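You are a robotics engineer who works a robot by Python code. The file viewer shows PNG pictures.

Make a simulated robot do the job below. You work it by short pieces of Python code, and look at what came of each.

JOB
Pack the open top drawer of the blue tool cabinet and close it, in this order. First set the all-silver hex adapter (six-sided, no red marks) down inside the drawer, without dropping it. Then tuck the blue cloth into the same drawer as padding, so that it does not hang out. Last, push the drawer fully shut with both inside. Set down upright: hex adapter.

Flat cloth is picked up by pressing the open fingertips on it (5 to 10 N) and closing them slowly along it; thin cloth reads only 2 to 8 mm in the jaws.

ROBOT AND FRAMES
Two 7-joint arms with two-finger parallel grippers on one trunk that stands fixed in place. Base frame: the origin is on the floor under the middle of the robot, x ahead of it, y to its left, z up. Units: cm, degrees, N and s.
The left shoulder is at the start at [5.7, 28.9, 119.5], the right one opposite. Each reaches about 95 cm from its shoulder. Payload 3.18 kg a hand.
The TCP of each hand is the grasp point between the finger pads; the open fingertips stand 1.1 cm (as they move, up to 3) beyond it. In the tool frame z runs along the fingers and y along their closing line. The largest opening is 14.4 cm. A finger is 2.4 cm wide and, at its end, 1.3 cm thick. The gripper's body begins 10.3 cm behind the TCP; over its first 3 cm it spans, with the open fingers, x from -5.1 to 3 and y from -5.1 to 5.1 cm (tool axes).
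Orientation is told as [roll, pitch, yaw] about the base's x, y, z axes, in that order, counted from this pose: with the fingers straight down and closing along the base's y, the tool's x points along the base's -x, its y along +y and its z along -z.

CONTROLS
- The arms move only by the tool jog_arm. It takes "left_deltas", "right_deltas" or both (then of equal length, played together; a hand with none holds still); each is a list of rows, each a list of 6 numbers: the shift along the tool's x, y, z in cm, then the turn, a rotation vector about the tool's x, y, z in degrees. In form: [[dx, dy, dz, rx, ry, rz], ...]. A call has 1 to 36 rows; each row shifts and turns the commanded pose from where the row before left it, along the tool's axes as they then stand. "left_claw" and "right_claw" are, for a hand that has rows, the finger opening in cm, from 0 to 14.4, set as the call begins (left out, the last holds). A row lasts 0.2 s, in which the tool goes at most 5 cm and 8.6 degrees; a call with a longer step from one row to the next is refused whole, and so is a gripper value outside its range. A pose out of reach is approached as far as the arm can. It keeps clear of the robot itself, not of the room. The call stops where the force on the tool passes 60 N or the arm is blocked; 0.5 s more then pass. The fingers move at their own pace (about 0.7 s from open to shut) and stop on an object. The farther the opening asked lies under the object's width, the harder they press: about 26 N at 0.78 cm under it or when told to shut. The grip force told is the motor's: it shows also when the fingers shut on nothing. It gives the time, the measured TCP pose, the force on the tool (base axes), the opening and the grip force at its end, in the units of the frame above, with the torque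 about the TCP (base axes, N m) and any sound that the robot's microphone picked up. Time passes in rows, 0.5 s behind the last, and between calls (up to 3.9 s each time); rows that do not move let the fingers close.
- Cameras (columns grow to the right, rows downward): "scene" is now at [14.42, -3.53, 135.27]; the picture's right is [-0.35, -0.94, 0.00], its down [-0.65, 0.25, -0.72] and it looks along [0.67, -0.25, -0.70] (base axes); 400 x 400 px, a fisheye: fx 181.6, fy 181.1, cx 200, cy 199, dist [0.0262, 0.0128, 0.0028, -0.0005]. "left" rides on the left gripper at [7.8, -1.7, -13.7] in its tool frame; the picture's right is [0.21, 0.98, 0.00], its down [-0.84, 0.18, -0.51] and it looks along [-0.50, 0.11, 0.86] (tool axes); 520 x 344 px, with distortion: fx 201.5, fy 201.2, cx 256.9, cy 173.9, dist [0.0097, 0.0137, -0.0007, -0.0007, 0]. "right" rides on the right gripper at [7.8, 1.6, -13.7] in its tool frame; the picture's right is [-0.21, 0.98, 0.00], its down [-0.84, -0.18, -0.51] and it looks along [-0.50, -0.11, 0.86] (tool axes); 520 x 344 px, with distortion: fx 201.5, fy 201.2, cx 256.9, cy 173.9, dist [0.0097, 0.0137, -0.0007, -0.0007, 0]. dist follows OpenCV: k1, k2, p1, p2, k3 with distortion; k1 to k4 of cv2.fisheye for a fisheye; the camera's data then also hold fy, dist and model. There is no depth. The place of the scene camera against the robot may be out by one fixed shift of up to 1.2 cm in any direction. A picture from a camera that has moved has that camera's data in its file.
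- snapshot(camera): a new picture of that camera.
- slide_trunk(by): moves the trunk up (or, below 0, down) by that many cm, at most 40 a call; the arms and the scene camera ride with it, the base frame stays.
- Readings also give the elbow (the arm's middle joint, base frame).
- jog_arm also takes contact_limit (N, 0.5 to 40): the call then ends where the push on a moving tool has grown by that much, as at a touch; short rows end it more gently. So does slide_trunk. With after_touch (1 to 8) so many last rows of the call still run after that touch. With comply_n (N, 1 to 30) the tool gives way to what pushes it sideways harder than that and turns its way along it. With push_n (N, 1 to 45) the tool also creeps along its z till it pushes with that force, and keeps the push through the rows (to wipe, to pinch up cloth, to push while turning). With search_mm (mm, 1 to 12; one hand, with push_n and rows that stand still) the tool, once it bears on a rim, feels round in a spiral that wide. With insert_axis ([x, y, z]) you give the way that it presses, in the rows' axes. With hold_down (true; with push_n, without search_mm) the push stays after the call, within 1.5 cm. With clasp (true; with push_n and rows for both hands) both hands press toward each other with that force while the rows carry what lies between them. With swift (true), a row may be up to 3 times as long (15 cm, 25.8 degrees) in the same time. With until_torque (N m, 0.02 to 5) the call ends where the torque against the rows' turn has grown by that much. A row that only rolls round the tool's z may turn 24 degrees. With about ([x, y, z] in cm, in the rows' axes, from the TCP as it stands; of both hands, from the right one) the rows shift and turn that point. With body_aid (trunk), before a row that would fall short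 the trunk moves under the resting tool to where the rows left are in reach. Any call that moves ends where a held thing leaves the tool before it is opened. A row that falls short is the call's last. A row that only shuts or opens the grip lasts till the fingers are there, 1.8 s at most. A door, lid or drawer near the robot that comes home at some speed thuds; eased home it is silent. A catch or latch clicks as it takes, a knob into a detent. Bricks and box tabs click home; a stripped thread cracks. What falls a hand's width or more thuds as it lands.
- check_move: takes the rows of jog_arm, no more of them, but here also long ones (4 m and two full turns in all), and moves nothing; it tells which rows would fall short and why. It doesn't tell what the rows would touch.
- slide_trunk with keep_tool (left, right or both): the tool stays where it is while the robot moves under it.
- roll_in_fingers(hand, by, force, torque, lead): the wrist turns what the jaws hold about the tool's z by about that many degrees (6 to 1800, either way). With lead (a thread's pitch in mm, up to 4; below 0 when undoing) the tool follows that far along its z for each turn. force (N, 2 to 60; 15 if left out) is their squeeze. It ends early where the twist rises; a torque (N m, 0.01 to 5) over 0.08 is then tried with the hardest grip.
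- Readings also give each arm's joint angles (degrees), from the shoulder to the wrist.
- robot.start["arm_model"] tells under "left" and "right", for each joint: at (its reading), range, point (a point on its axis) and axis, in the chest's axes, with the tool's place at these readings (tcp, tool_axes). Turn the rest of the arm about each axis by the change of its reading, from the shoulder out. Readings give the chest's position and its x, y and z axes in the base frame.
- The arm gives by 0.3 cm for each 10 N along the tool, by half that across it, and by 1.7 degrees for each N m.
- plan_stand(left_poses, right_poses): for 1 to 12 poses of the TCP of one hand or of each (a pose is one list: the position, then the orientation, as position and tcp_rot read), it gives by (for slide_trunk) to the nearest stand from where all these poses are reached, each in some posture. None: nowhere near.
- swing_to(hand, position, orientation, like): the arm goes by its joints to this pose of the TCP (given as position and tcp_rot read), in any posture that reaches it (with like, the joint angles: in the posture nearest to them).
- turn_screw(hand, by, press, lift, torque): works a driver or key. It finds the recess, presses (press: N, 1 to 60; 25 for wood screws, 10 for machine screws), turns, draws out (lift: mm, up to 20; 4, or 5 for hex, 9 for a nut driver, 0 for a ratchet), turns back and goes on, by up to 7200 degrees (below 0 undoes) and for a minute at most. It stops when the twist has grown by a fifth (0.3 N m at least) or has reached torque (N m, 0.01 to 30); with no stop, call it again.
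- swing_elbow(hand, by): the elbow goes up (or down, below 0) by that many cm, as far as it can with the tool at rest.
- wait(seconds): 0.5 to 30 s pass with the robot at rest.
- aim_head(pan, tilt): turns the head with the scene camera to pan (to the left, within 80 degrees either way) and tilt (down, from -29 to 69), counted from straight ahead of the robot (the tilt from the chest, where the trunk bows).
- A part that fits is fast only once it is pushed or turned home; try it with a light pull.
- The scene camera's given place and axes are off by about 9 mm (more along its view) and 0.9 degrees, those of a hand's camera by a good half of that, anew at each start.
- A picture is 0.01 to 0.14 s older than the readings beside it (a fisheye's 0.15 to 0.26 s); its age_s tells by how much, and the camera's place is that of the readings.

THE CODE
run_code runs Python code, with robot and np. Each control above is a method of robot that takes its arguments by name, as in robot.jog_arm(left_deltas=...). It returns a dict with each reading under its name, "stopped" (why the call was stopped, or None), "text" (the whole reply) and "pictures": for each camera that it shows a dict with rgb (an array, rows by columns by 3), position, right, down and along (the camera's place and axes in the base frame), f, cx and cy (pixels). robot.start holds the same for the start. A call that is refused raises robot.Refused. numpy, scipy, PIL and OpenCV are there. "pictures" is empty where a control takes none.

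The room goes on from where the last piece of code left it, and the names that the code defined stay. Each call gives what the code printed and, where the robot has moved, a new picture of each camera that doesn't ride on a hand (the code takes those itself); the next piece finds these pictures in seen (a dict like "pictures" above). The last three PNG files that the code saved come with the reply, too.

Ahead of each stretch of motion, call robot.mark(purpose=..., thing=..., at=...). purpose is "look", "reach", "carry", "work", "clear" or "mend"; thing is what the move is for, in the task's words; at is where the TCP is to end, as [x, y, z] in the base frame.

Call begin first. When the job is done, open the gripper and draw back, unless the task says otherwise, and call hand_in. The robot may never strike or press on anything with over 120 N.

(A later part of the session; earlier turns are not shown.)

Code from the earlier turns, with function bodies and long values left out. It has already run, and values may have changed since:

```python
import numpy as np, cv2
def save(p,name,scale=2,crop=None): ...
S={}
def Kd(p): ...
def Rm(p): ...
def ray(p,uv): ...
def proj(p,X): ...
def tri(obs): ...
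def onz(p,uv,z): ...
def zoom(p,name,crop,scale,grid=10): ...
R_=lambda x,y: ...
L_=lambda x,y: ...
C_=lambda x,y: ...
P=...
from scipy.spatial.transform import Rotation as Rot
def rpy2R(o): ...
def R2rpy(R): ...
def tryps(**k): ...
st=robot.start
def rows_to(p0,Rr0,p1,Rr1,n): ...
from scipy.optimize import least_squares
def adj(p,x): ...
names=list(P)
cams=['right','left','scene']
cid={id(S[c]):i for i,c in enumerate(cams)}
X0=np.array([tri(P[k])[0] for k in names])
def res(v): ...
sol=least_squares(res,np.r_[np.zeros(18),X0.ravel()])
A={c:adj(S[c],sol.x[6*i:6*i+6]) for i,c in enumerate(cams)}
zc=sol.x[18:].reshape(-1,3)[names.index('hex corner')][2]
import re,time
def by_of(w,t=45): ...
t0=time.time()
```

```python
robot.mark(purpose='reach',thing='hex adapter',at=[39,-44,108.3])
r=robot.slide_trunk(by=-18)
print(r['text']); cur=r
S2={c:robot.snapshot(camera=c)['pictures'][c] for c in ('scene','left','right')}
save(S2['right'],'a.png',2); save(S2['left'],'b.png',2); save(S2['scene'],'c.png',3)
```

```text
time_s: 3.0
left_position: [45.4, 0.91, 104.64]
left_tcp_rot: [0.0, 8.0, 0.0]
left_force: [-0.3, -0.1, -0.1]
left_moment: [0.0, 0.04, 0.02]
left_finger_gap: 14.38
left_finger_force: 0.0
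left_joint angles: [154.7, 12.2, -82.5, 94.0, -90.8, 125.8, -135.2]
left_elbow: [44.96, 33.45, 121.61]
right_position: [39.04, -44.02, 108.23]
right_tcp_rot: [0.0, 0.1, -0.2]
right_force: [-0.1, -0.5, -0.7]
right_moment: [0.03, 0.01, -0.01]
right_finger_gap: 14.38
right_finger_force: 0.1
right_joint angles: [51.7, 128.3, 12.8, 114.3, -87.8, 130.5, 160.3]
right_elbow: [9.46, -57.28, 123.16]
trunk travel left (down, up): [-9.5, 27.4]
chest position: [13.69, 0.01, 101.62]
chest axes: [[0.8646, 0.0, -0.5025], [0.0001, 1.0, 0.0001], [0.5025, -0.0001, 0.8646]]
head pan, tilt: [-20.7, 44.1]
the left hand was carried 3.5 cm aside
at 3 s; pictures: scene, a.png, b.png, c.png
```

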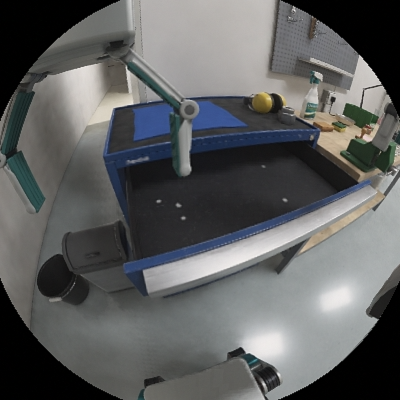

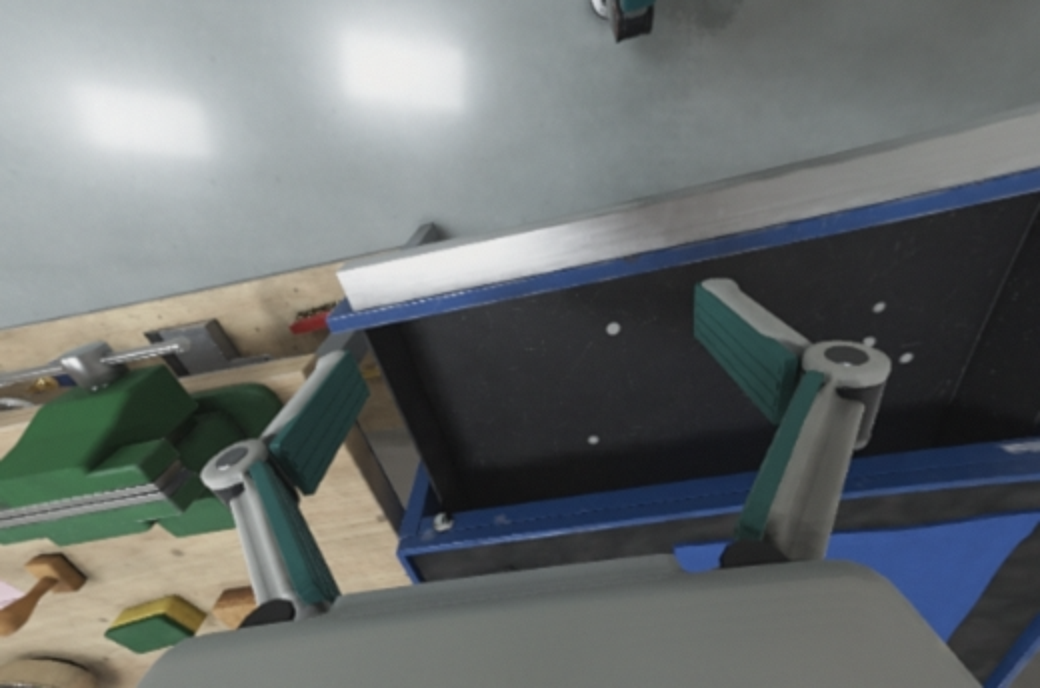

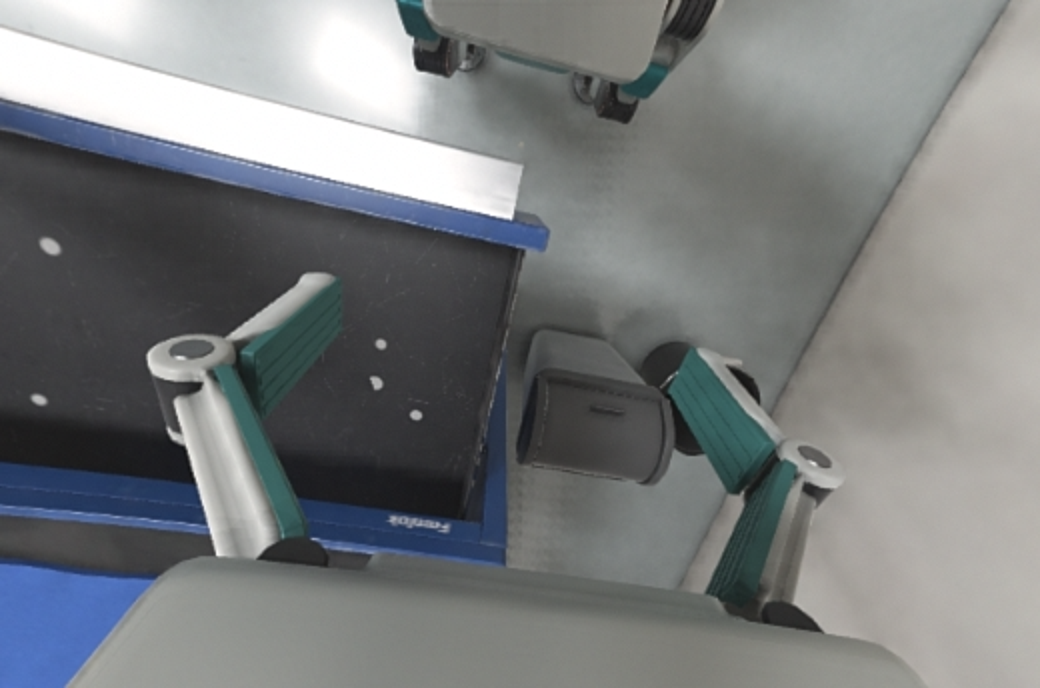

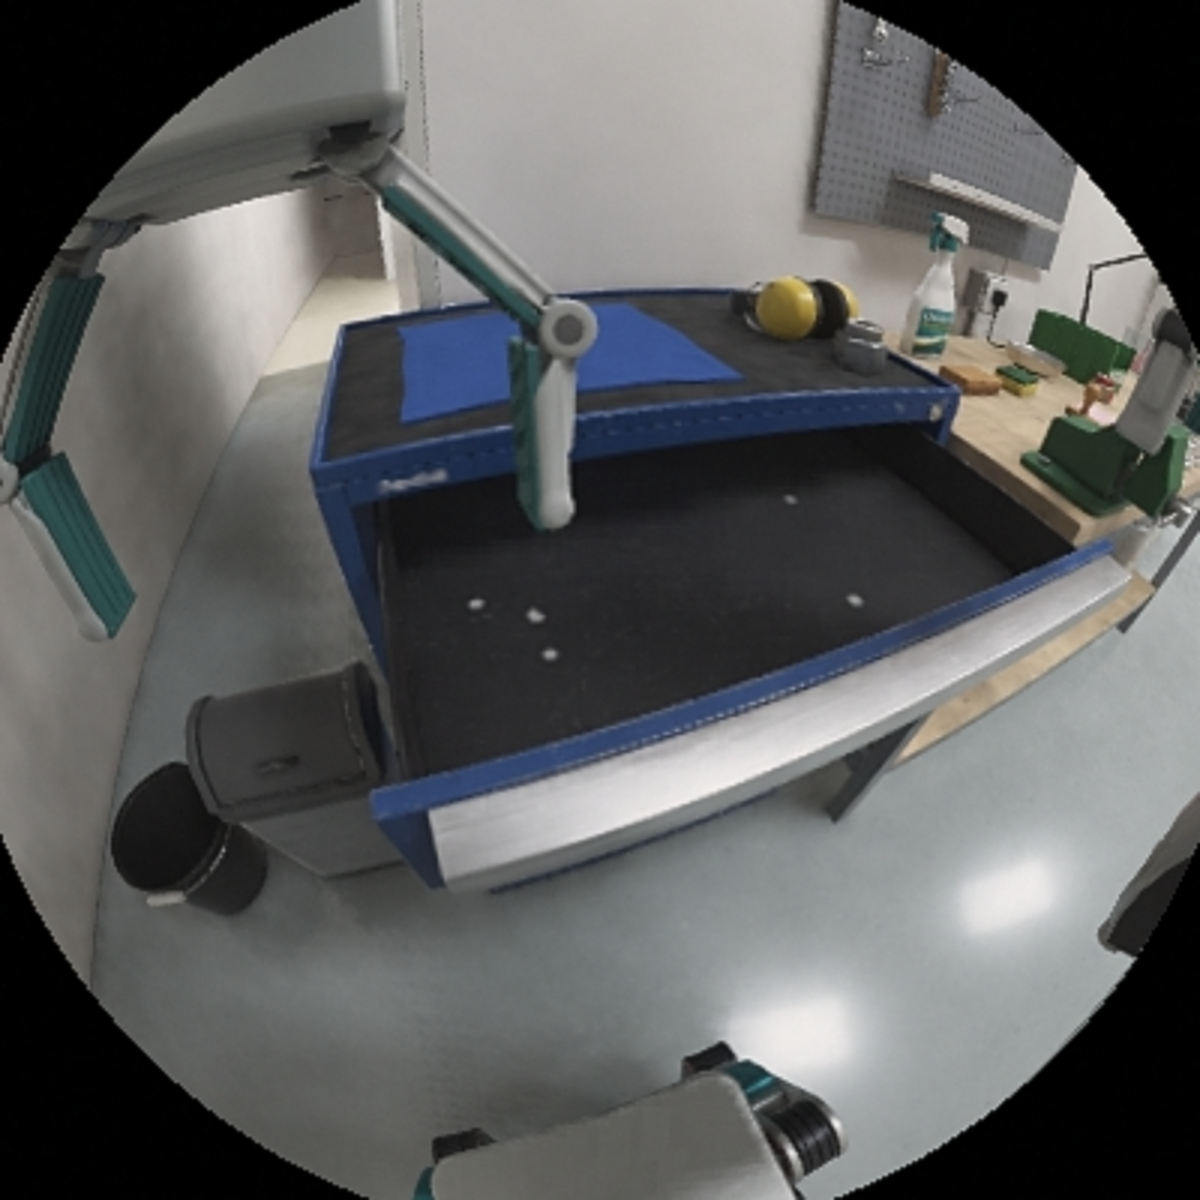

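```python
from scipy.spatial.transform import Slerp
from scipy.interpolate import PchipInterpolator
def pose(h,r=None):
    r=r or cur
    return np.array(r[h+'_position'],float),rpy2R(r[h+'_tcp_rot'])
def path(start,wps,v=4.0,w=7.0,ease=True,n=None):
    ps=[np.array(start[0],float)];Rs=[start[1]]
    for p,o in wps:
        ps.append(np.array(p,float)); Rs.append(Rs[-1] if o is None else (o if np.ndim(o)==2 else rpy2R(o)))
    ps=np.array(ps); rot=Rot.from_matrix(np.array(Rs))
    seg=[max(np.linalg.norm(ps[i+1]-ps[i])/v,np.degrees((rot[i].inv()*rot[i+1]).magnitude())/w,1e-3) for i in range(len(ps)-1)]
    t=np.r_[0,np.cumsum(seg)]; f=PchipInterpolator(t,ps); sl=Slerp(t,rot)
    # even arc length
    tt=np.linspace(0,t[-1],400); pp=f(tt); rr=sl(tt)
    ds=np.maximum(np.linalg.norm(np.diff(pp,axis=0),axis=1)/v,np.degrees((rr[:-1].inv()*rr[1:]).magnitude())/w)+1e-9
    s=np.r_[0,np.cumsum(ds)]
    N=n or int(np.ceil(s[-1]))+(2 if ease else 0)
    wt=np.ones(N)
    if ease and N>=4: wt[0]=.45;wt[-1]=.3;wt[-2]=.7; wt[1]=min(wt[1],.85)
    sk=np.cumsum(wt)/wt.sum()*s[-1]; tk=np.clip(np.interp(sk,s,tt),0,t[-1])
    rows=[];p,R=ps[0],Rs[0]
    for k in tk:
        pn=f(k);Rn=sl(k).as_matrix()
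        rows.append([float(x) for x in list(R.T@(pn-p))+list(Rot.from_matrix(R.T@Rn).as_rotvec(degrees=True))]);p,R=pn,Rn
    return rows
def chk(h,wps,**k):
    rows=path(pose(h),wps,**k); return len(rows),robot.check_move(**{h+'_deltas':rows})['text']
def go(h,wps,claw=None,v=4.0,w=7.0,ease=True,n=None,extra=0,**k):
    global cur
    rows=path(pose(h),wps,v=v,w=w,ease=ease,n=n)+[[0.]*6]*extra
    a={h+'_deltas':rows}
    if claw is not None: a[h+'_claw']=claw
    cur=robot.jog_arm(**a,**k); show(h); return cur
def show(h):
    print('stopped:',cur['stopped'])
    for l in cur['text'].split('\n'):
        if not l.startswith(('left_' if h=='right' else 'right_','chest a','head','trunk t')): print(' ',l)
for t in (0,5,10):
    o=[0,-t,-18]
    print(t,chk('right',[([74.5,-52.3,107],o),([76,-52.8,99.3],o),([75.5,-52.6,104],o),([57,-47.5,102],o),([56,-47,86.5],o)]))
```

```text
0 (24, 'right hand would fall short: row 10, 11, 24 (row 10: joint 2 at its end (1 is at the shoulder); short by 0.8 cm and 1.0 degrees; another posture of the arm reaches the last pose; with body_aid the robot looks for a place from which the rows are in reach)')
5 (24, 'right hand would fall short: row 22, 23, 24 (row 22: joint 1, 7 at its end (1 is at the shoulder); short by 0.7 cm and 0.0 degrees; another posture of the arm reaches the last pose; with body_aid the robot looks for a place from which the rows are in reach)')
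10 (24, 'right hand would fall short: row 22, 23, 24 (row 22: joint 1, 7 at its end (1 is at the shoulder); short by 2.8 cm and 0.0 degrees; another posture of the arm reaches the last pose; with body_aid the robot looks for a place from which the rows are in reach)')
at 3 s; pictures: scene
```

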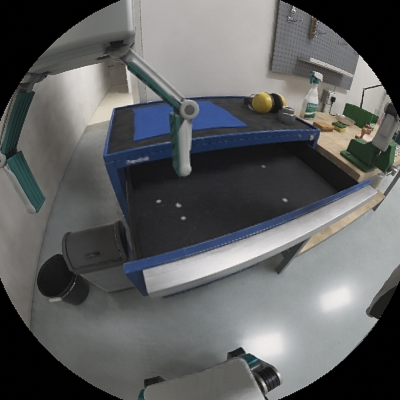

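```python
for t in (5,10):
  for yw in (0,15,30):
    o=[0,-t,-18];o2=[0,-t,yw]
    print(t,yw,chk('right',[([74.5,-52.3,107],o),([76,-52.8,99.3],o),([75.5,-52.6,104],o),([57,-47.5,102],o2),([56,-47,86.5],o2)]))
AM=robot.start['arm_model']
def fk(h,q,r=None):
    r=r or cur; m=AM[h]; T=np.eye(4); pts=[]
    for i in range(7):
        a=np.array(m['axis'][i]);a/=np.linalg.norm(a);p=np.array(m['point'][i])
        Rr=Rot.from_rotvec(a*np.radians(q[i]-m['at'][i])).as_matrix()
        Ti=np.eye(4);Ti[:3,:3]=Rr;Ti[:3,3]=p-Rr@p
        pts.append(T[:3,:3]@p+T[:3,3]); T=T@Ti
    C=np.array(r['chest axes']).T; c=np.array(r['chest position'])
    return c+C@(T[:3,:3]@np.array(m['tcp'])+T[:3,3]), C@T[:3,:3]@np.array(m['tool_axes']).T, np.array([c+C@p for p in pts])
p,R,pts=fk('right',cur['right_joint angles']);print(p,R2rpy(R),pts.round(1))
p,R,pts=fk('left',cur['left_joint angles']);print(p,R2rpy(R),pts.round(1))
def ik(h,p,R,q0):
    rg=np.array(AM[h]['range']);mid=rg.mean(1);hw=(rg[:,1]-rg[:,0])/2
    def f(q):
        a,b,_=fk(h,q); return np.r_[a-p,Rot.from_matrix(b.T@R).as_rotvec(degrees=True)*.5,(q-q0)*.002,.1*((q-mid)/hw)**7]
    s=least_squares(f,np.clip(q0,rg[:,0]+.1,rg[:,1]-.1),bounds=(rg[:,0],rg[:,1]))
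    return s.x,np.linalg.norm(s.fun[:6]),fk(h,s.x)[2][3]
q=np.array(cur['right_joint angles'])
for p,o in [([76,-52.8,99.3],[0,-8,-18]),([56,-47,86.5],[0,-8,-18]),([56,-47,86.5],[0,-8,15]),([56,-47,104],[0,-8,15]),([81,-18,97],[0,-8,0]),([81,-18,97],[0,-8,30]),([75,-18,125],[0,-30,30]),([56,-25,120],[0,-20,30]),([56,-25,90],[0,-5,30])]:
    q,e,el=ik('right',np.array(p),rpy2R(o),q);print(p,o,q.round(0),round(e,2),el.round(0))
```

```text
5 0 (24, 'every row is in reach')
5 15 (24, 'every row is in reach')
5 30 (26, 'every row is in reach')
10 0 (24, 'every row is in reach')
10 15 (24, 'every row is in reach')
10 30 (26, 'every row is in reach')
[ 39.16712677 -44.00560144 108.37378833] [-0.00985304  0.02255002 -0.18226408] [[ 15.4 -21.5 100.6]
 [ 15.4 -28.8 100.6]
 [ 12.9 -37.4 106.9]
 [  9.8 -57.  123.2]
 [ 19.5 -54.2 128.1]
 [ 39.2 -44.  133.5]
 [ 39.2 -44.  128. ]]
[ 45.48621508   0.93236388 104.70663206] [-0.14180993  8.03430187  0.06000805] [[ 15.4  21.6 100.6]
 [ 15.4  28.9 100.6]
 [ 24.2  31.2 106.7]
 [ 45.   33.5 121.5]
 [ 48.   23.4 125.3]
 [ 49.    1.  129.6]
 [ 48.2   1.  124.1]]
[76, -52.8, 99.3] [0, -8, -18] [-17. 143.  38.  50. -87. 106. 164.] 0.0 [ 39. -49. 119.]
[56, -47, 86.5] [0, -8, -18] [ 18. 147. -14. 109. -42.  56. 172.] 5.2 [ 25. -49. 129.]
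[56, -47, 86.5] [0, -8, 15] [ 20. 140.  -6. 115. -61.  58. 162.] 0.0 [ 23. -52. 127.]
[56, -47, 104] [0, -8, 15] [ 29. 139.   7.  99. -69.  94. 148.] 0.0 [ 19. -52. 128.]
[81, -18, 97] [0, -8, 0] [ -51.  147.  109.   75. -137.  126.  172.] 9.24 [ 47. -46. 106.]
[81, -18, 97] [0, -8, 30] [ -41.  147.   90.   76. -113.  105.  161.] 6.86 [ 46. -46. 111.]
[75, -18, 125] [0, -30, 30] [ -16.  147.   90.   70. -102.  105.  160.] 5.54 [ 39. -46. 123.]
[56, -25, 120] [0, -20, 30] [  -4.  137.   84.   89. -101.  129.  157.] 0.0 [ 32. -51. 124.]
[56, -25, 90] [0, -5, 30] [ -54.  130.  108.  118. -127.  131.  172.] 0.0 [ 41. -55. 104.]
at 3 s; pictures: scene
```

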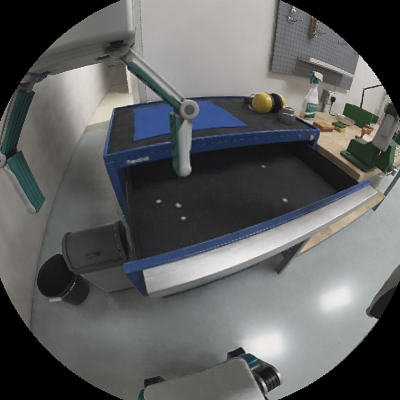

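```python
print([onz(A['right'],uv,100) for uv in [(250,251),(270,248.7)]])
oH=[0,-8,-18]
robot.mark(purpose='reach',thing='hex adapter',at=[74.8,-52.4,106.5])
go('right',[([66,-50.3,108.5],[0,-7,-15]),([74.8,-52.4,106.5],oH)],claw=9.0)
S3=robot.snapshot(camera='right')['pictures']['right']
save(S3,'a.png',2)
zoom(S3,'b.png',(200,120,340,260),7)
```

```text
[array([ 79.4 , -54.83, 100.  ]), array([ 79.67, -48.87, 100.  ])]
stopped: None
  time_s: 6.0
  right_position: [74.68, -52.29, 106.6]
  right_tcp_rot: [0.1, -7.8, -17.9]
  right_force: [-0.8, 0.5, 0.0]
  right_moment: [-0.01, -0.01, 0.0]
  right_finger_gap: 8.97
  right_finger_force: 0.0
  right_joint angles: [-16.4, 147.2, 41.7, 39.7, -95.1, 120.5, 152.7]
  right_elbow: [40.09, -46.76, 121.21]
  right joints allow a turn about the tool's z of: [20.0, -320.0]
  chest position: [13.52, -0.02, 101.72]
at 6 s; pictures: scene, a.png, b.png
```

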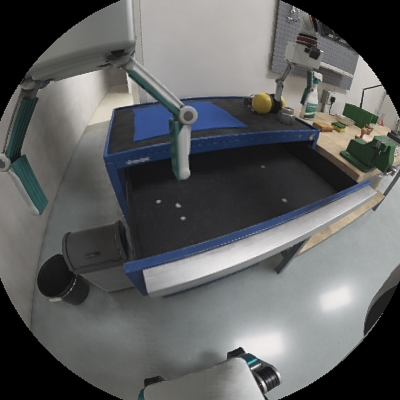

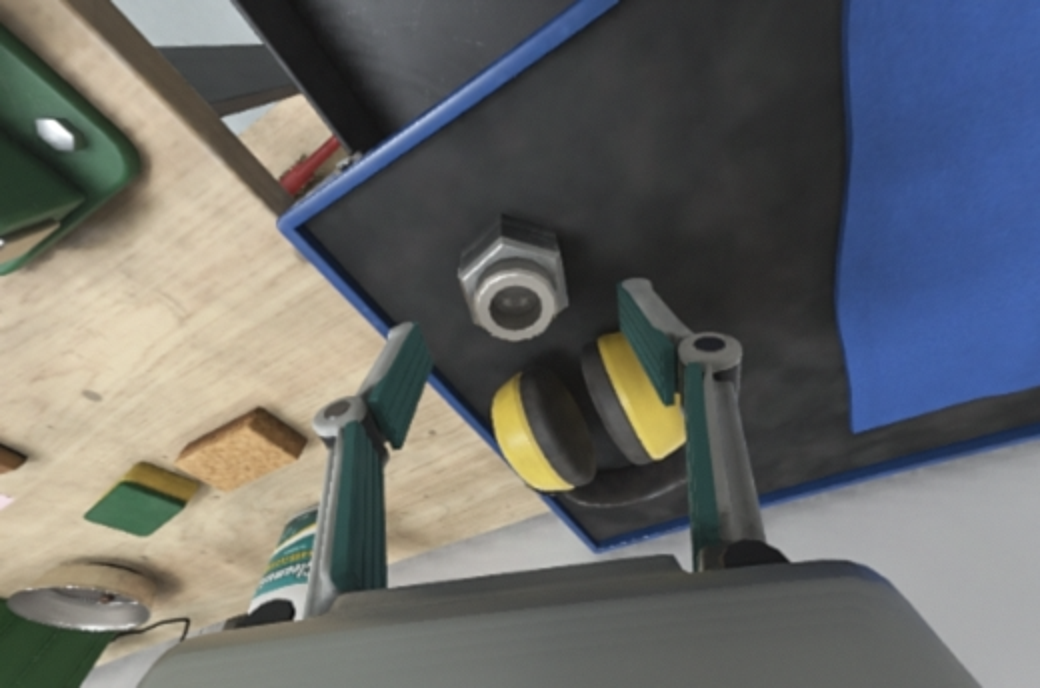

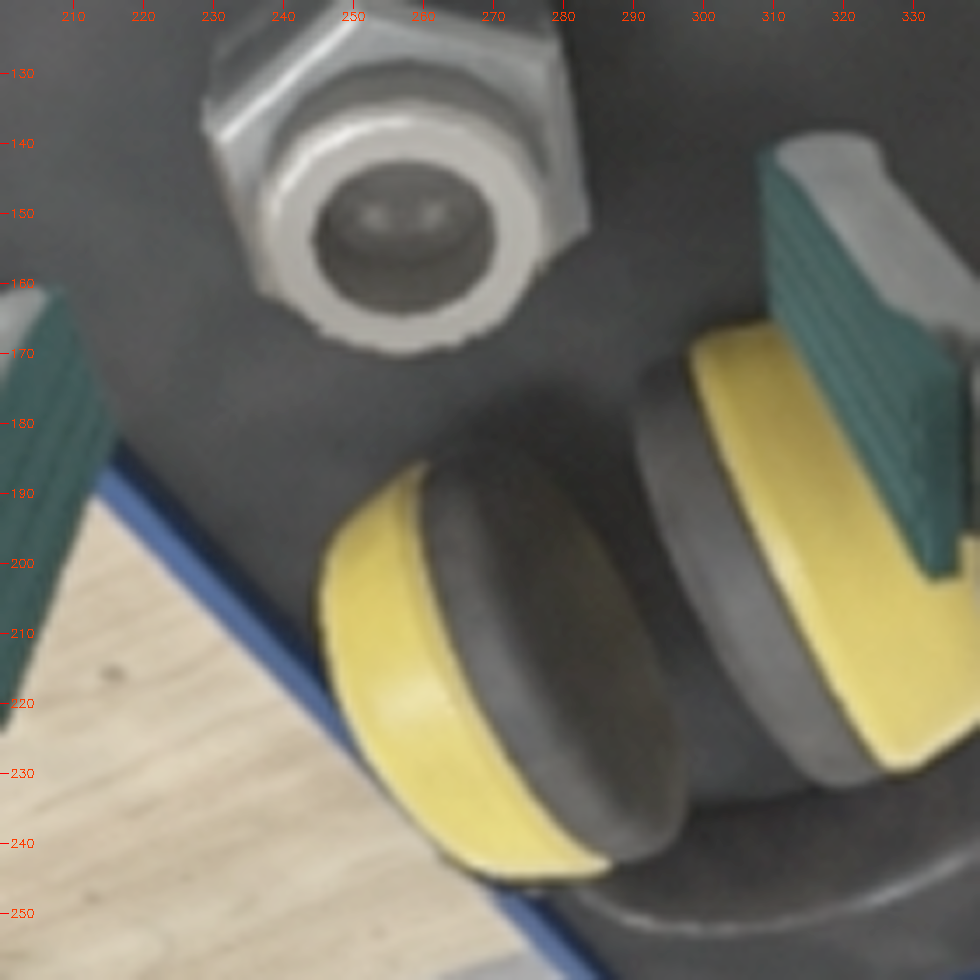

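```python
zoom(S3,'b.png',(215,95,300,180),12)
print('neck top',tri([(S3,np.array([257.3,153.2])),(S['right'],np.array([254.2,245.0])),(S['left'],np.array([2.,196.]))]))
print('neck top R only',tri([(S3,np.array([257.3,153.2])),(S['right'],np.array([254.2,245.0]))]))
for z in (101.4,101.9): print(onz(S3,(257.3,153.2),z))
for uv in [(229,138),(250.5,121),(279.5,125.5),(283.5,152),(236,160)]: print(onz(S3,uv,99.0))
print('cabFR',tri([(S3,np.array([139,110.])),P['cabFR'][0]]),onz(S3,(139,110),96.6))
print('cloth BR',onz(S3,(426,216),96), 'cab BR',onz(S3,(298,275.5),96.6))
for uv in [(260,186),(298.5,168.5)]: print('muff',onz(S3,uv,100))
# fingertips in tool frame
def tipz(p,r,h,uv,xt):
    P0,Rt=pose(h,r); o=Rt.T@(p['position']-P0); v=Rt.T@ray(p,uv); return (o+v*(xt-o[0])/v[0]).round(2)
for uv,xt in [((308.5,141),1.2),((310,165),-1.2),((208,161),1.2),((216.5,182),-1.2)]: print(tipz(S3,cur,'right',uv,xt))
for uv,xt in [((347.5,141.5),1.2),((347,168),-1.2)]: print(tipz(S['right'],st,'right',uv,xt))
```

```text
neck top (array([ 75.82, -52.79, 101.46]), [[-2.2, -4.0], [-0.6, -0.3], [0.4, 2.5]])
neck top R only (array([ 76.65, -52.89, 100.9 ]), [[0.7, -0.5], [-0.3, 0.1]])
[ 76.38 -52.85 101.4 ]
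[ 76.1 -52.7 101.9]
[ 74.4  -55.25  99.  ]
[ 73.9  -52.17  99.  ]
[ 75.92 -49.75  99.  ]
[ 79.18 -50.8   99.  ]
[ 77.26 -56.21  99.  ]
cabFR (array([ 67.42, -62.74,  96.37]), [[0.7, -0.8], [-0.3, 0.3]]) [ 67.43 -62.72  96.6 ]
cloth BR [106.65 -35.01  96.  ] cab BR [114.03 -62.97  96.6 ]
muff [ 81.62 -55.39 100.  ]
muff [ 81.58 -50.09 100.  ]
[1.2  4.43 0.78]
[-1.2   4.48  1.28]
[ 1.2  -3.58  0.71]
[-1.2  -3.75  1.3 ]
[ 1.2   6.8  -0.32]
[-1.2   6.93  0.02]
at 6 s; pictures: b.png
```

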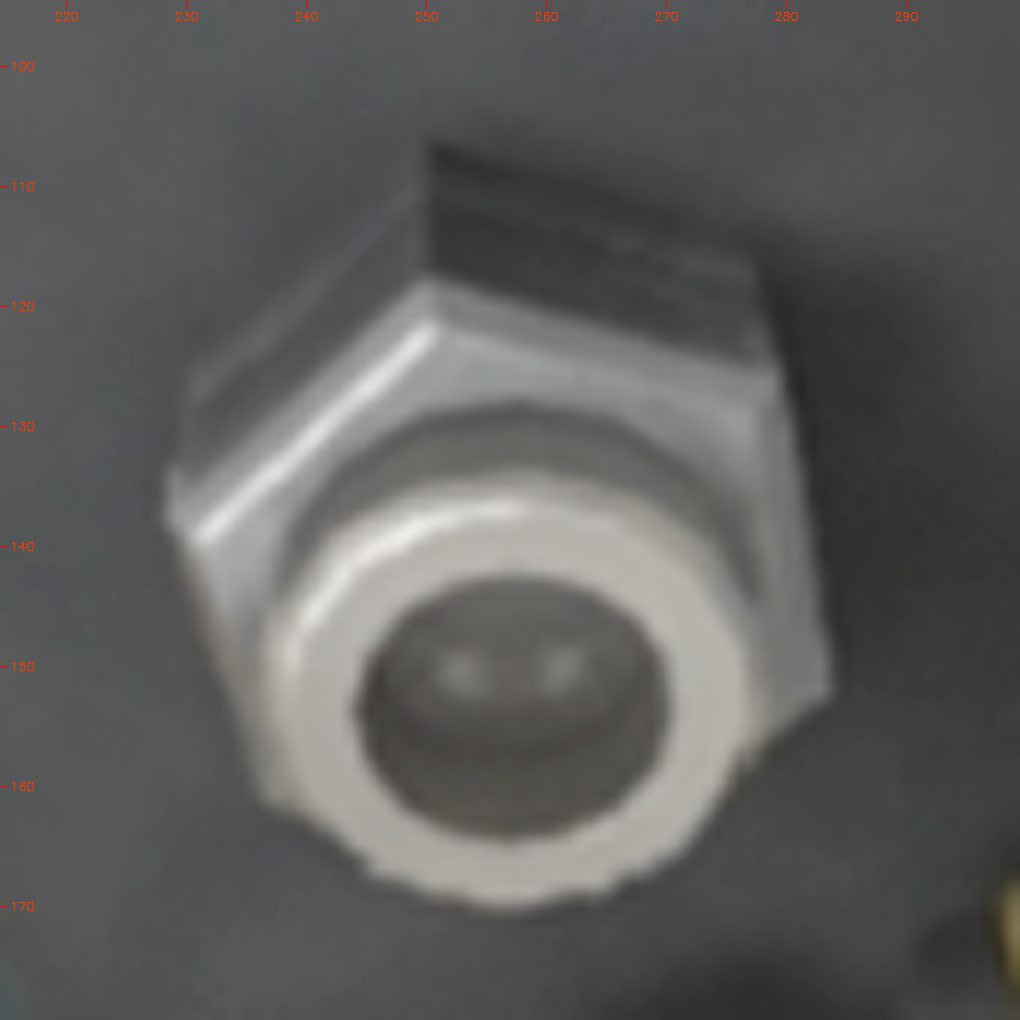

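```python
robot.mark(purpose='reach',thing='hex adapter',at=[75.7,-52.85,99.5])
go('right',[([75.7,-52.85,99.5],oH)],v=2.5)
if not cur['stopped']:
    cur=robot.jog_arm(right_deltas=[[0]*6],right_claw=0); show('right')
S4=robot.snapshot(camera='right')['pictures']['right']
save(S4,'a.png',2)
```

```text
stopped: None
  time_s: 7.7
  right_position: [75.55, -52.77, 99.89]
  right_tcp_rot: [0.0, -8.5, -18.0]
  right_force: [-0.1, 0.7, 0.8]
  right_moment: [-0.03, -0.03, -0.01]
  right_finger_gap: 8.97
  right_finger_force: 0.1
  right_joint angles: [-17.5, 140.6, 44.8, 51.7, -94.4, 109.1, 164.6]
  right_elbow: [39.05, -50.19, 118.32]
  right joints allow a turn about the tool's z of: [10.0, -330.0]
  chest position: [13.68, 0.0, 101.35]
stopped: None
  time_s: 8.8
  right_position: [75.84, -52.97, 99.77]
  right_tcp_rot: [0.0, -8.4, -18.0]
  right_force: [-0.9, -1.5, 3.3]
  right_mean force: [-0.16, -0.22, 1.63]
  right_moment: [0.11, -0.01, -0.04]
  right_finger_gap: 5.57
  right_finger_force: 25.9
  right_joint angles: [-17.6, 140.8, 44.6, 51.3, -94.3, 109.3, 164.3]
  right_elbow: [39.41, -50.13, 118.39]
  right joints allow a turn about the tool's z of: [10.0, -330.0]
  chest position: [13.71, -0.0, 101.16]
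at 9 s; pictures: scene, a.png
```

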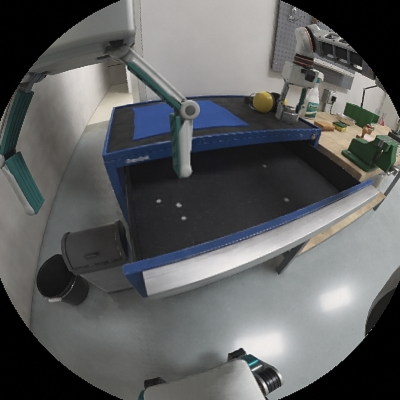

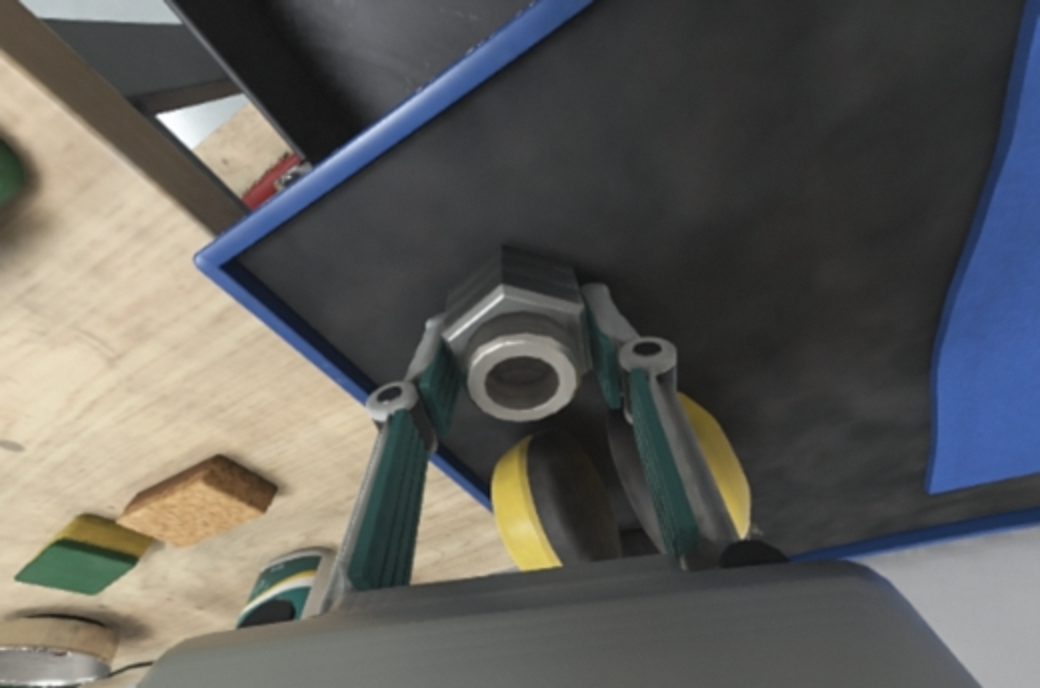

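```python
oG=[0,-8.3,-18]; oP=[0,-8.3,5]
wps=[([75.3,-52.8,103.5],oG),([68,-50.8,104.5],[0,-8.3,-10]),([58.5,-48,101],[0,-8.3,2]),([56.5,-47,94],oP),([56.5,-47,88.5],oP)]
c=chk('right',wps+[([56.5,-47,86.3],oP)],v=3.5);print(c)
if 'every row' in c[1]:
    robot.mark(purpose='carry',thing='hex adapter',at=[56.5,-47,86.9])
    go('right',wps,v=3.5)
    S5=robot.snapshot(camera='right')['pictures']['right']
    save(S5,'a.png',2)
    S5l=robot.snapshot(camera='scene')['pictures']['scene']
    zoom(S5l,'b.png',(220,90,380,230),6)
```

```text
(13, 'every row is in reach')
stopped: None
  time_s: 11.9
  right_position: [56.63, -46.82, 88.25]
  right_tcp_rot: [0.0, -8.1, 4.9]
  right_force: [0.6, 0.8, -8.9]
  right_moment: [0.0, -0.02, 0.04]
  right_finger_gap: 5.57
  right_finger_force: 25.9
  right_joint angles: [-11.4, 103.5, 57.6, 113.3, -115.8, 112.2, 173.0]
  right_elbow: [24.28, -63.62, 107.06]
  right joints allow a turn about the tool's z of: [0.0, -350.0]
  chest position: [13.96, -0.08, 101.16]
at 12 s; pictures: scene, a.png, b.png
```

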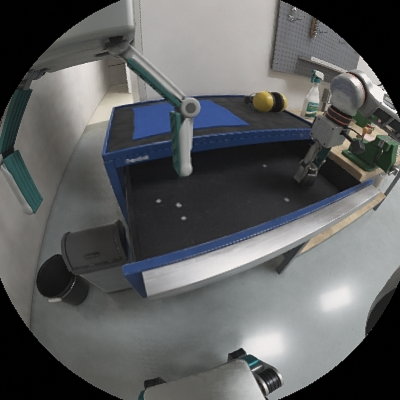

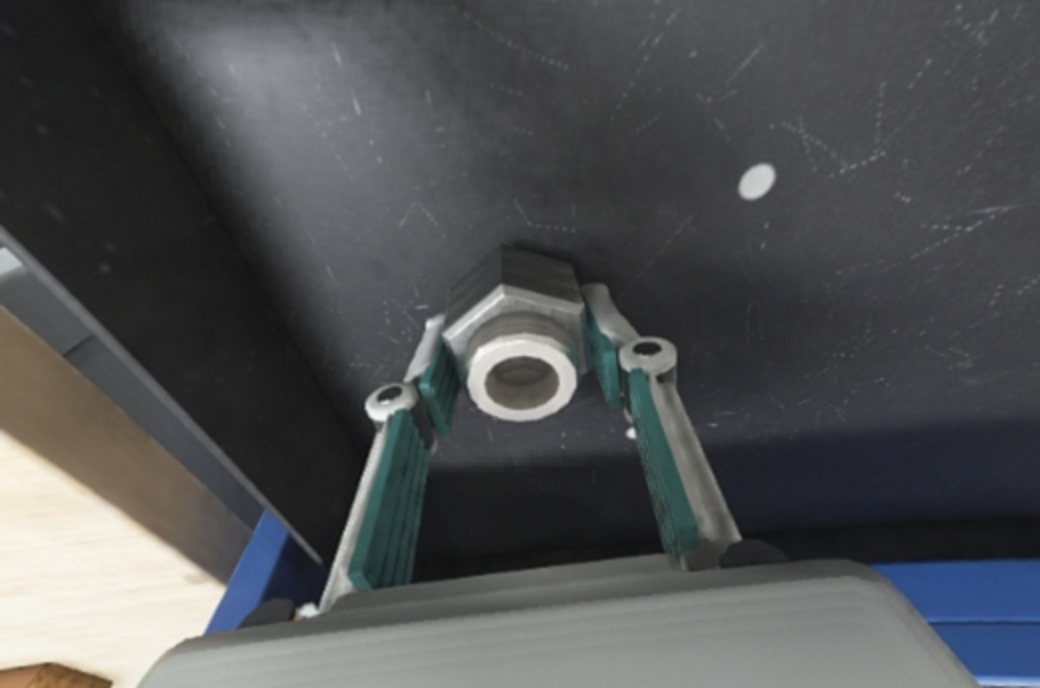

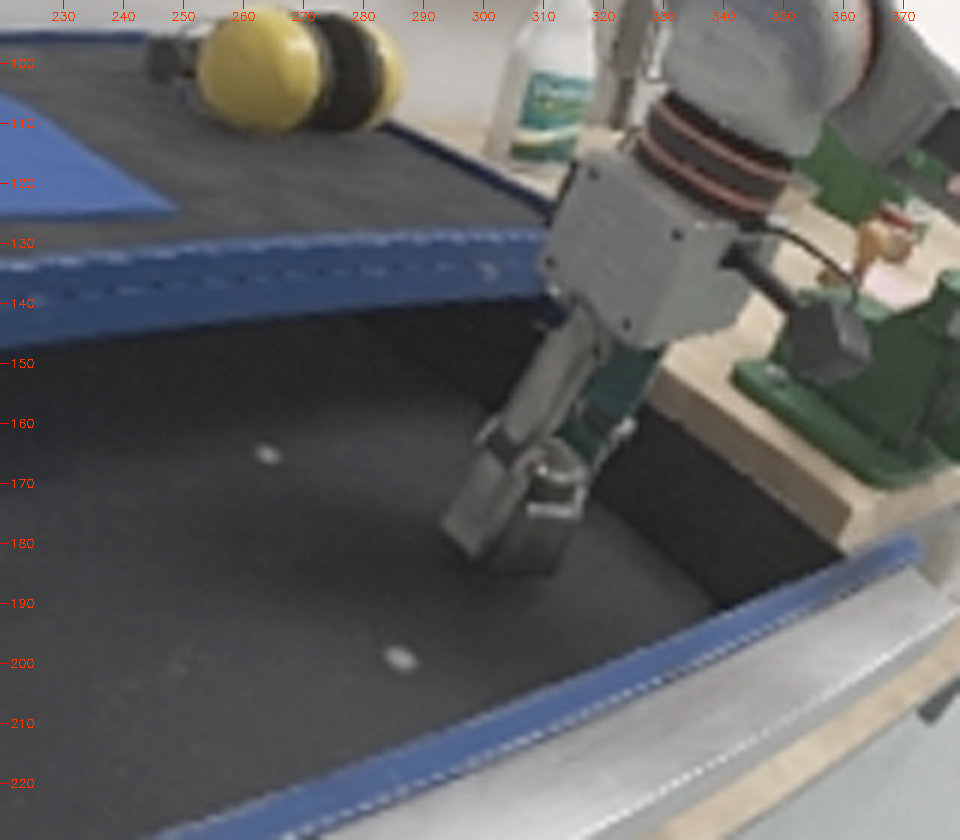

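```python
p0,_=pose('right')
go('right',[([p0[0],p0[1],p0[2]-2.4],[0,-8.3,7])],ease=False,n=10,contact_limit=6)
```

```text
stopped: stopped in row 7 (right hand): the force on the tool changed by as much as was asked; the commanded pose now lies on the row's line, as far along as the tool got
  time_s: 13.7
  right_position: [56.51, -46.77, 87.43]
  right_tcp_rot: [0.0, -8.3, 6.0]
  right_force: [-0.1, -0.1, -8.1]
  right_moment: [-0.01, 0.01, 0.0]
  right_finger_gap: 5.57
  right_finger_force: 26.0
  right_joint angles: [-13.9, 102.4, 59.8, 114.1, -116.7, 112.0, 172.2]
  right_elbow: [24.12, -63.78, 106.34]
  right joints allow a turn about the tool's z of: [0.0, -350.0]
  chest position: [13.85, -0.11, 101.05]
  stopped in row 7 (right hand): the force on the tool changed by as much as was asked; the commanded pose now lies on the row's line, as far along as the tool got
at 14 s; pictures: scene
```

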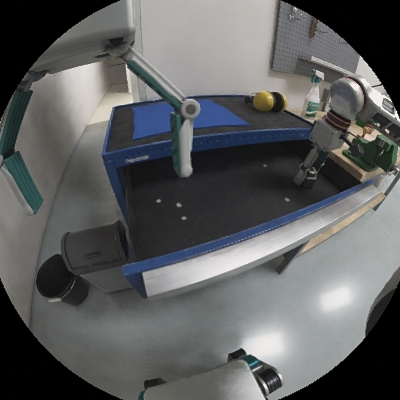

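```python
p0,R_0=pose('right')
go('right',[([p0[0],p0[1],p0[2]-0.3],R_0)],ease=False,n=2,extra=2)
```

```text
stopped: None
  time_s: 14.6
  right_position: [56.56, -46.84, 87.44]
  right_tcp_rot: [0.0, -8.3, 6.1]
  right_force: [-0.2, 0.8, 3.3]
  right_mean force: [-0.64, -0.33, 1.12]
  right_moment: [-0.07, 0.13, -0.06]
  right_finger_gap: 5.57
  right_finger_force: 25.3
  right_joint angles: [-14.2, 102.6, 59.7, 113.9, -116.6, 111.6, 172.3]
  right_elbow: [24.48, -63.87, 106.37]
  right joints allow a turn about the tool's z of: [0.0, -350.0]
  chest position: [13.85, 0.05, 101.19]
at 15 s; pictures: scene
```

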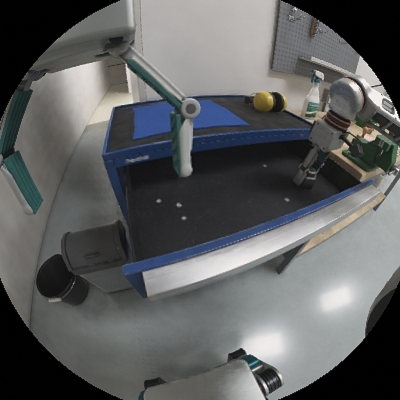

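```python
import itertools
def chk2(h,wps):
    rows=path(pose(h),wps,v=5,w=8.5,ease=False)
    if len(rows)>36: return 'long'
    t=robot.check_move(**{h+'_deltas':rows})['text']
    if 'every' in t: return 'OK'
    m=re.search(r'row ([\d, ]+)\(row \d+: (.*?)[;(].*short by ([\d.]+)',t)
    return f"{len(rows)}:{m.group(1)}{m.group(2)}{m.group(3)}" if m else t
for (x,y) in [(78,-26),(80,-24),(80,-20),(83,-22)]:
  for t in (10,15,20,25):
    out=[]
    for yw in (15,35,55):
        o=[0,-t,yw]
        out.append(chk2('right',[([56.5,-46.8,98],[0,-8.3,8]),([68,-36,104],[0,-t,(yw+8)/2]),([x,y,101],o),([x,y,97],o),([x,y,100],o)]))
    print(x,y,t,out)
```

```text
78 -26 10 ['11:9, 11 joint 2 at its end 2.3', '11:9, 11 joint 2 at its end 2.2', '11:9 joint 2 at its end 3.1']
78 -26 15 ['11:11 joint 2 at its end 1.1', '11:11 joint 2 at its end 0.3', '11:9, 11 joint 2 at its end 0.6']
78 -26 20 ['OK', 'OK', 'OK']
78 -26 25 ['OK', 'OK', 'OK']
80 -24 10 ['11:9, 10, 11 joint 2 at its end 4.9', '11:9, 10, 11 joint 2 at its end 4.8', '11:8, 9, 11 joint 2 at its end 0.8']
80 -24 15 ['11:9, 10, 11 joint 2 at its end 2.4', '11:9, 10, 11 joint 2 at its end 2.1', '11:9, 10, 11 joint 2 at its end 3.1']
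80 -24 20 ['11:10 joint 2, 7 at its end 3.1', '11:10, 11 joint 2 at its end 0.7', '11:9, 10, 11 joint 2 at its end 0.6']
80 -24 25 ['OK', 'OK', 'OK']
80 -20 10 ['12:9, 10, 11, 12 joint 2 at its end 3.3', '12:9, 10, 11 joint 2 at its end 3.1', '12:9, 10, 12 joint 2 at its end 3.6']
80 -20 15 ['12:9, 10, 11, 12 joint 2 at its end 0.9', '12:10, 11, 12 joint 2 at its end 4.9', '12:9, 10, 12 joint 2 at its end 1.0']
80 -20 20 ['12:10, 11, 12 joint 2, 7 at its end 3.1', '12:10, 11, 12 joint 2 at its end 2.4', '12:10, 11, 12 joint 2 at its end 3.1']
80 -20 25 ['12:10, 11, 12 joint 2, 7 at its end 1.2', '12:11, 12 joint 2 at its end 0.9', '12:10, 11, 12 joint 2 at its end 0.5']
83 -22 10 ['12:9, 10, 11, 12 joint 2 at its end 4.2', '12:9, 10, 11, 12 joint 2 at its end 4.0', '12:9, 10, 12 joint 2 at its end 4.5']
83 -22 15 ['12:9, 10, 11, 12 joint 2 at its end 1.8', '12:9, 10, 11 joint 2 at its end 1.5', '12:9, 10, 11, 12 joint 2 at its end 2.1']
83 -22 20 ['12:10, 11, 12 joint 2 at its end 4.1', '12:10, 11, 12 joint 2 at its end 3.6', '12:10, 11, 12 joint 2 at its end 4.5']
83 -22 25 ['12:10, 11, 12 joint 2, 7 at its end 1.7', '12:10, 11, 12 joint 2 at its end 0.9', '12:10, 11, 12 joint 2 at its end 2.0']
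at 15 s; pictures: scene
```

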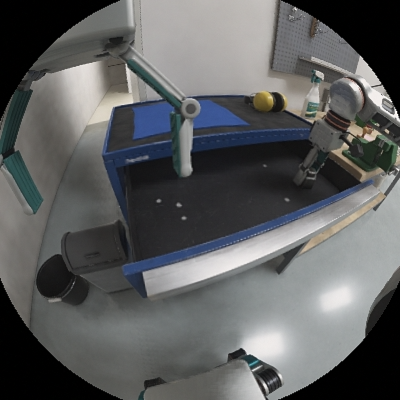

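```python
obs=[(S['right'],st,14.38,[(116.5,229.5),(423,177.5)]),(S3,None,8.97,[(169.3,204.3),(354.5,171.8)]),(S5,None,5.57,[(194.8,197),(323,174)])]
camT=dict(S['right']); P0,Rt=pose('right',st)
camT['position']=Rt.T@(S['right']['position']-P0)
for k in('right','down','along'): camT[k]=Rt.T@S['right'][k]
def resf(v):
    c=adj(camT,v[:6]); out=list(v[:3]/.3)+list(v[3:6]/.3)+[(v[6]-1.3)/.2]
    for (p,_,g,uv),z in zip(obs,v[8:]):
        out+=list((proj(c,[[v[6],-(g/2+v[7]),z],[v[6],g/2+v[7],z]])-np.array(uv)).ravel()/.5)
    return out
s=least_squares(resf,[0,0,0,0,0,0,1.3,1,-4,-3,-2.5]);print(s.x.round(2),s.cost)
oC=[0,-25,25]
pre=[([56.5,-46.8,97],[0,-8.3,8]),([68,-36,104],[0,-20,18]),([78.5,-25,100.5],oC),([79.5,-24.5,98],oC)]
print(chk2('right',pre+[([80.3,-24.1,96.2],oC)]))
for yw in (25,55,85):
  for top in ([58,-18,130],[58,-24,130]):
    print(yw,top,chk2('right',pre+[([74,-25,110],[0,-28,25]),(top,[0,-35,(25+yw)/2]),([57,-18,116],[0,-20,yw]),([57,-28,99],[0,-12,yw]),([57,-35,89],[0,-8,yw])]))
```

```text
[ 0.47 -0.14  0.    0.03  0.04  0.2   1.09  1.4  -4.92 -3.33 -2.99] 3.3648662707069166
OK
25 [58, -18, 130] 27:18 joint 2 at its end 2.5
25 [58, -24, 130] OK
55 [58, -18, 130] OK
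55 [58, -24, 130] OK
85 [58, -18, 130] OK
85 [58, -24, 130] OK
at 15 s; pictures: scene
```

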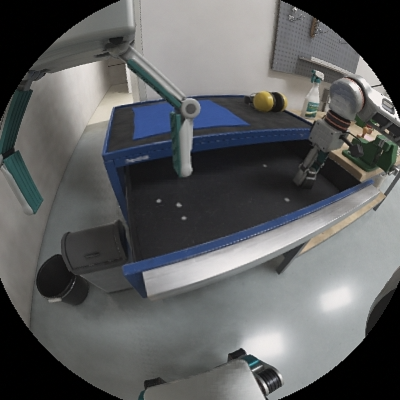

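```python
robot.mark(purpose='clear',thing='hex adapter',at=[56.5,-46.8,97])
cur=robot.jog_arm(right_deltas=[[0]*6],right_claw=11.0); show('right')
robot.mark(purpose='reach',thing='blue cloth',at=[79.2,-24.6,99.7])
go('right',[([56.5,-46.8,95],[0,-8.3,8]),([59,-43.5,102],[0,-12,11]),([69,-34,104],[0,-21,19]),([77.8,-25.6,102],oC),([79.2,-24.6,99.7],oC)],v=4)
S6={c:robot.snapshot(camera=c)['pictures'][c] for c in ('scene','right','left')}
save(S6['right'],'a.png',2); zoom(S6['scene'],'b.png',(100,30,380,260),4,20)
```

```text
stopped: None
  time_s: 16.4
  right_position: [56.61, -46.96, 87.52]
  right_tcp_rot: [0.0, -8.4, 6.1]
  right_force: [-0.4, -0.1, -0.1]
  right_mean force: [0.02, -0.23, -2.07]
  right_moment: [-0.02, 0.04, 0.02]
  right_finger_gap: 10.97
  right_finger_force: 0.0
  right_joint angles: [-13.9, 102.5, 59.6, 114.1, -116.6, 111.6, 172.4]
  right_elbow: [24.3, -63.74, 106.22]
  right joints allow a turn about the tool's z of: [0.0, -350.0]
  chest position: [13.86, 0.04, 101.18]
stopped: None
  time_s: 19.9
  right_position: [79.2, -24.24, 99.2]
  right_tcp_rot: [-0.2, -25.0, 25.1]
  right_force: [0.1, 0.2, -0.2]
  right_moment: [0.01, -0.03, 0.03]
  right_finger_gap: 10.97
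  right_finger_force: 0.0
  right_joint angles: [-28.3, 143.3, 77.7, 78.4, -102.1, 91.5, 169.0]
  right_elbow: [43.04, -48.03, 114.63]
  right joints allow a turn about the tool's z of: [0.0, -340.0]
  chest position: [14.0, -0.02, 100.79]
at 20 s; pictures: scene, a.png, b.png
```

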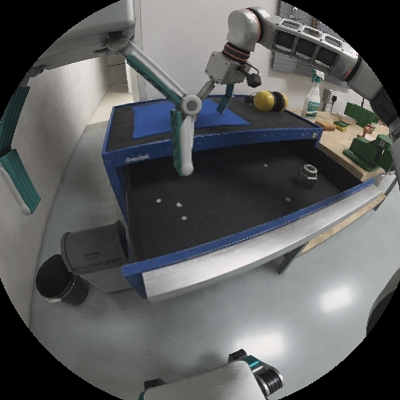

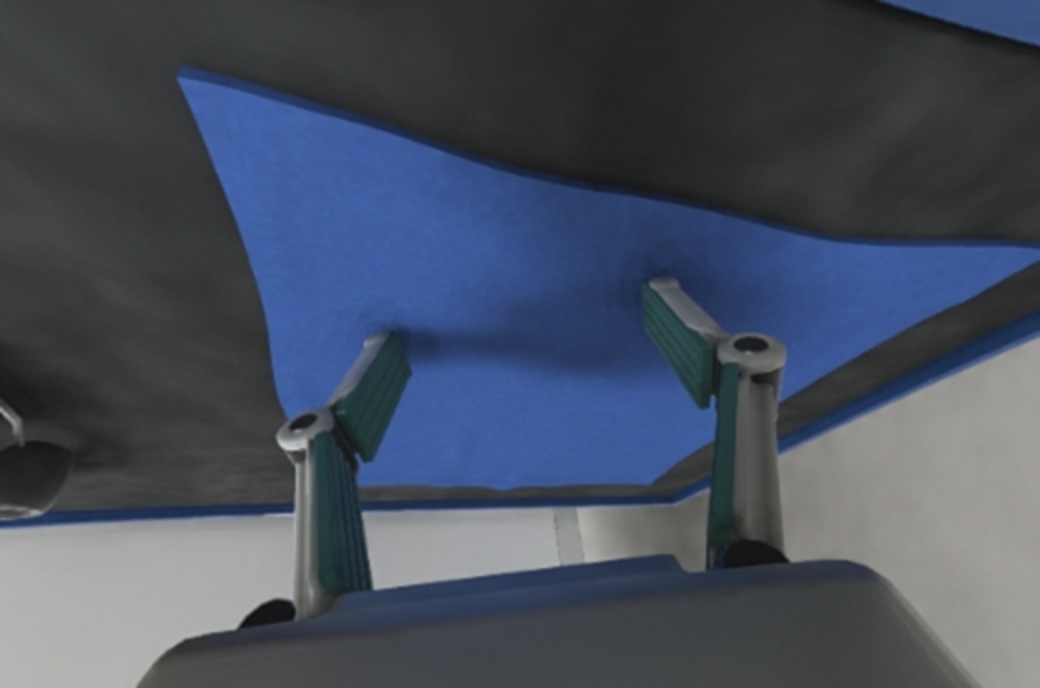

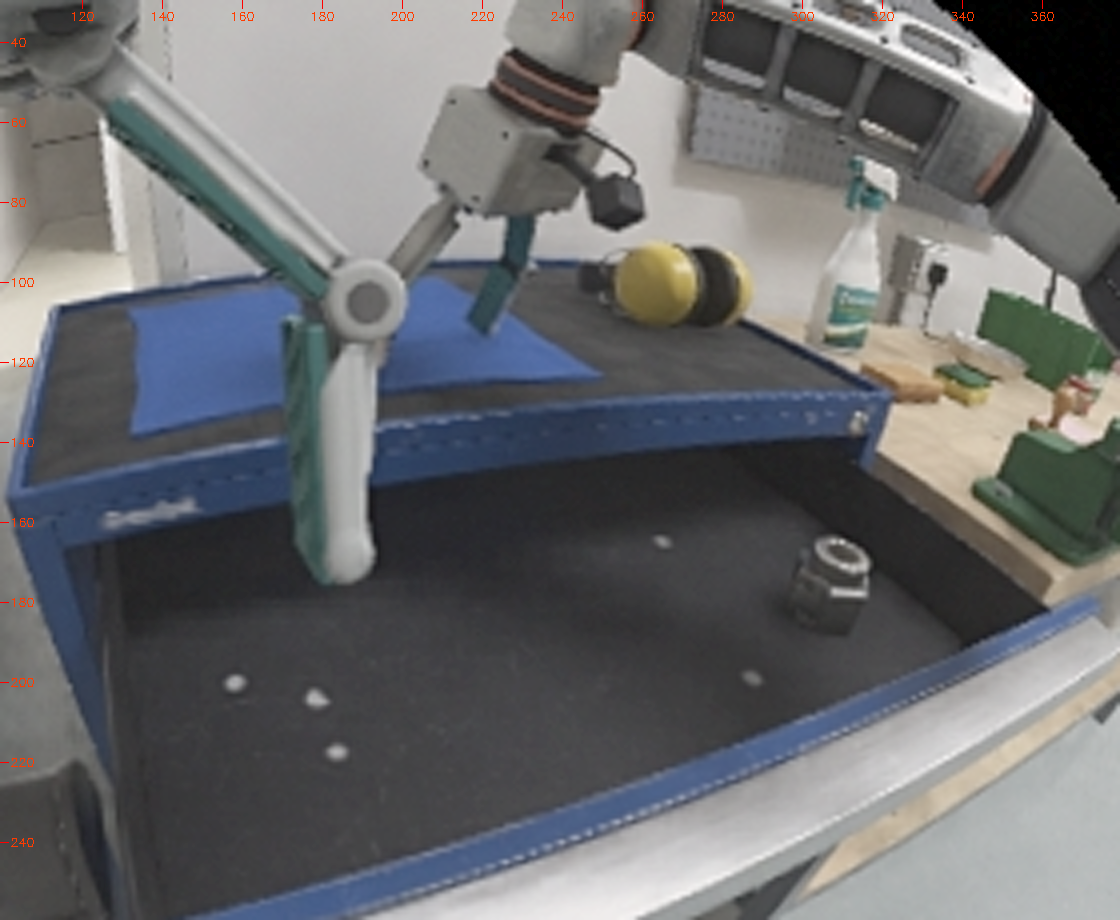

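```python
robot.mark(purpose='reach',thing='blue cloth',at=[79.5,-24.2,98.3])
cur=robot.jog_arm(right_deltas=[[0]*6]*4,push_n=7); show('right')
save(robot.snapshot(camera='right')['pictures']['right'],'a.png',2)
```

```text
stopped: None
  time_s: 20.9
  right_position: [79.41, -24.31, 98.72]
  right_tcp_rot: [-0.1, -25.1, 25.1]
  right_force: [-1.5, -0.5, 6.4]
  right_mean force: [-0.12, -0.02, 1.61]
  right_moment: [0.04, 0.09, -0.01]
  right_finger_gap: 11.0
  right_finger_force: 2.1
  right_joint angles: [-29.0, 143.4, 77.5, 78.3, -102.1, 90.6, 169.4]
  right_elbow: [43.1, -48.06, 114.34]
  right joints allow a turn about the tool's z of: [0.0, -340.0]
  chest position: [13.96, 0.04, 100.92]
at 21 s; pictures: scene, a.png
```

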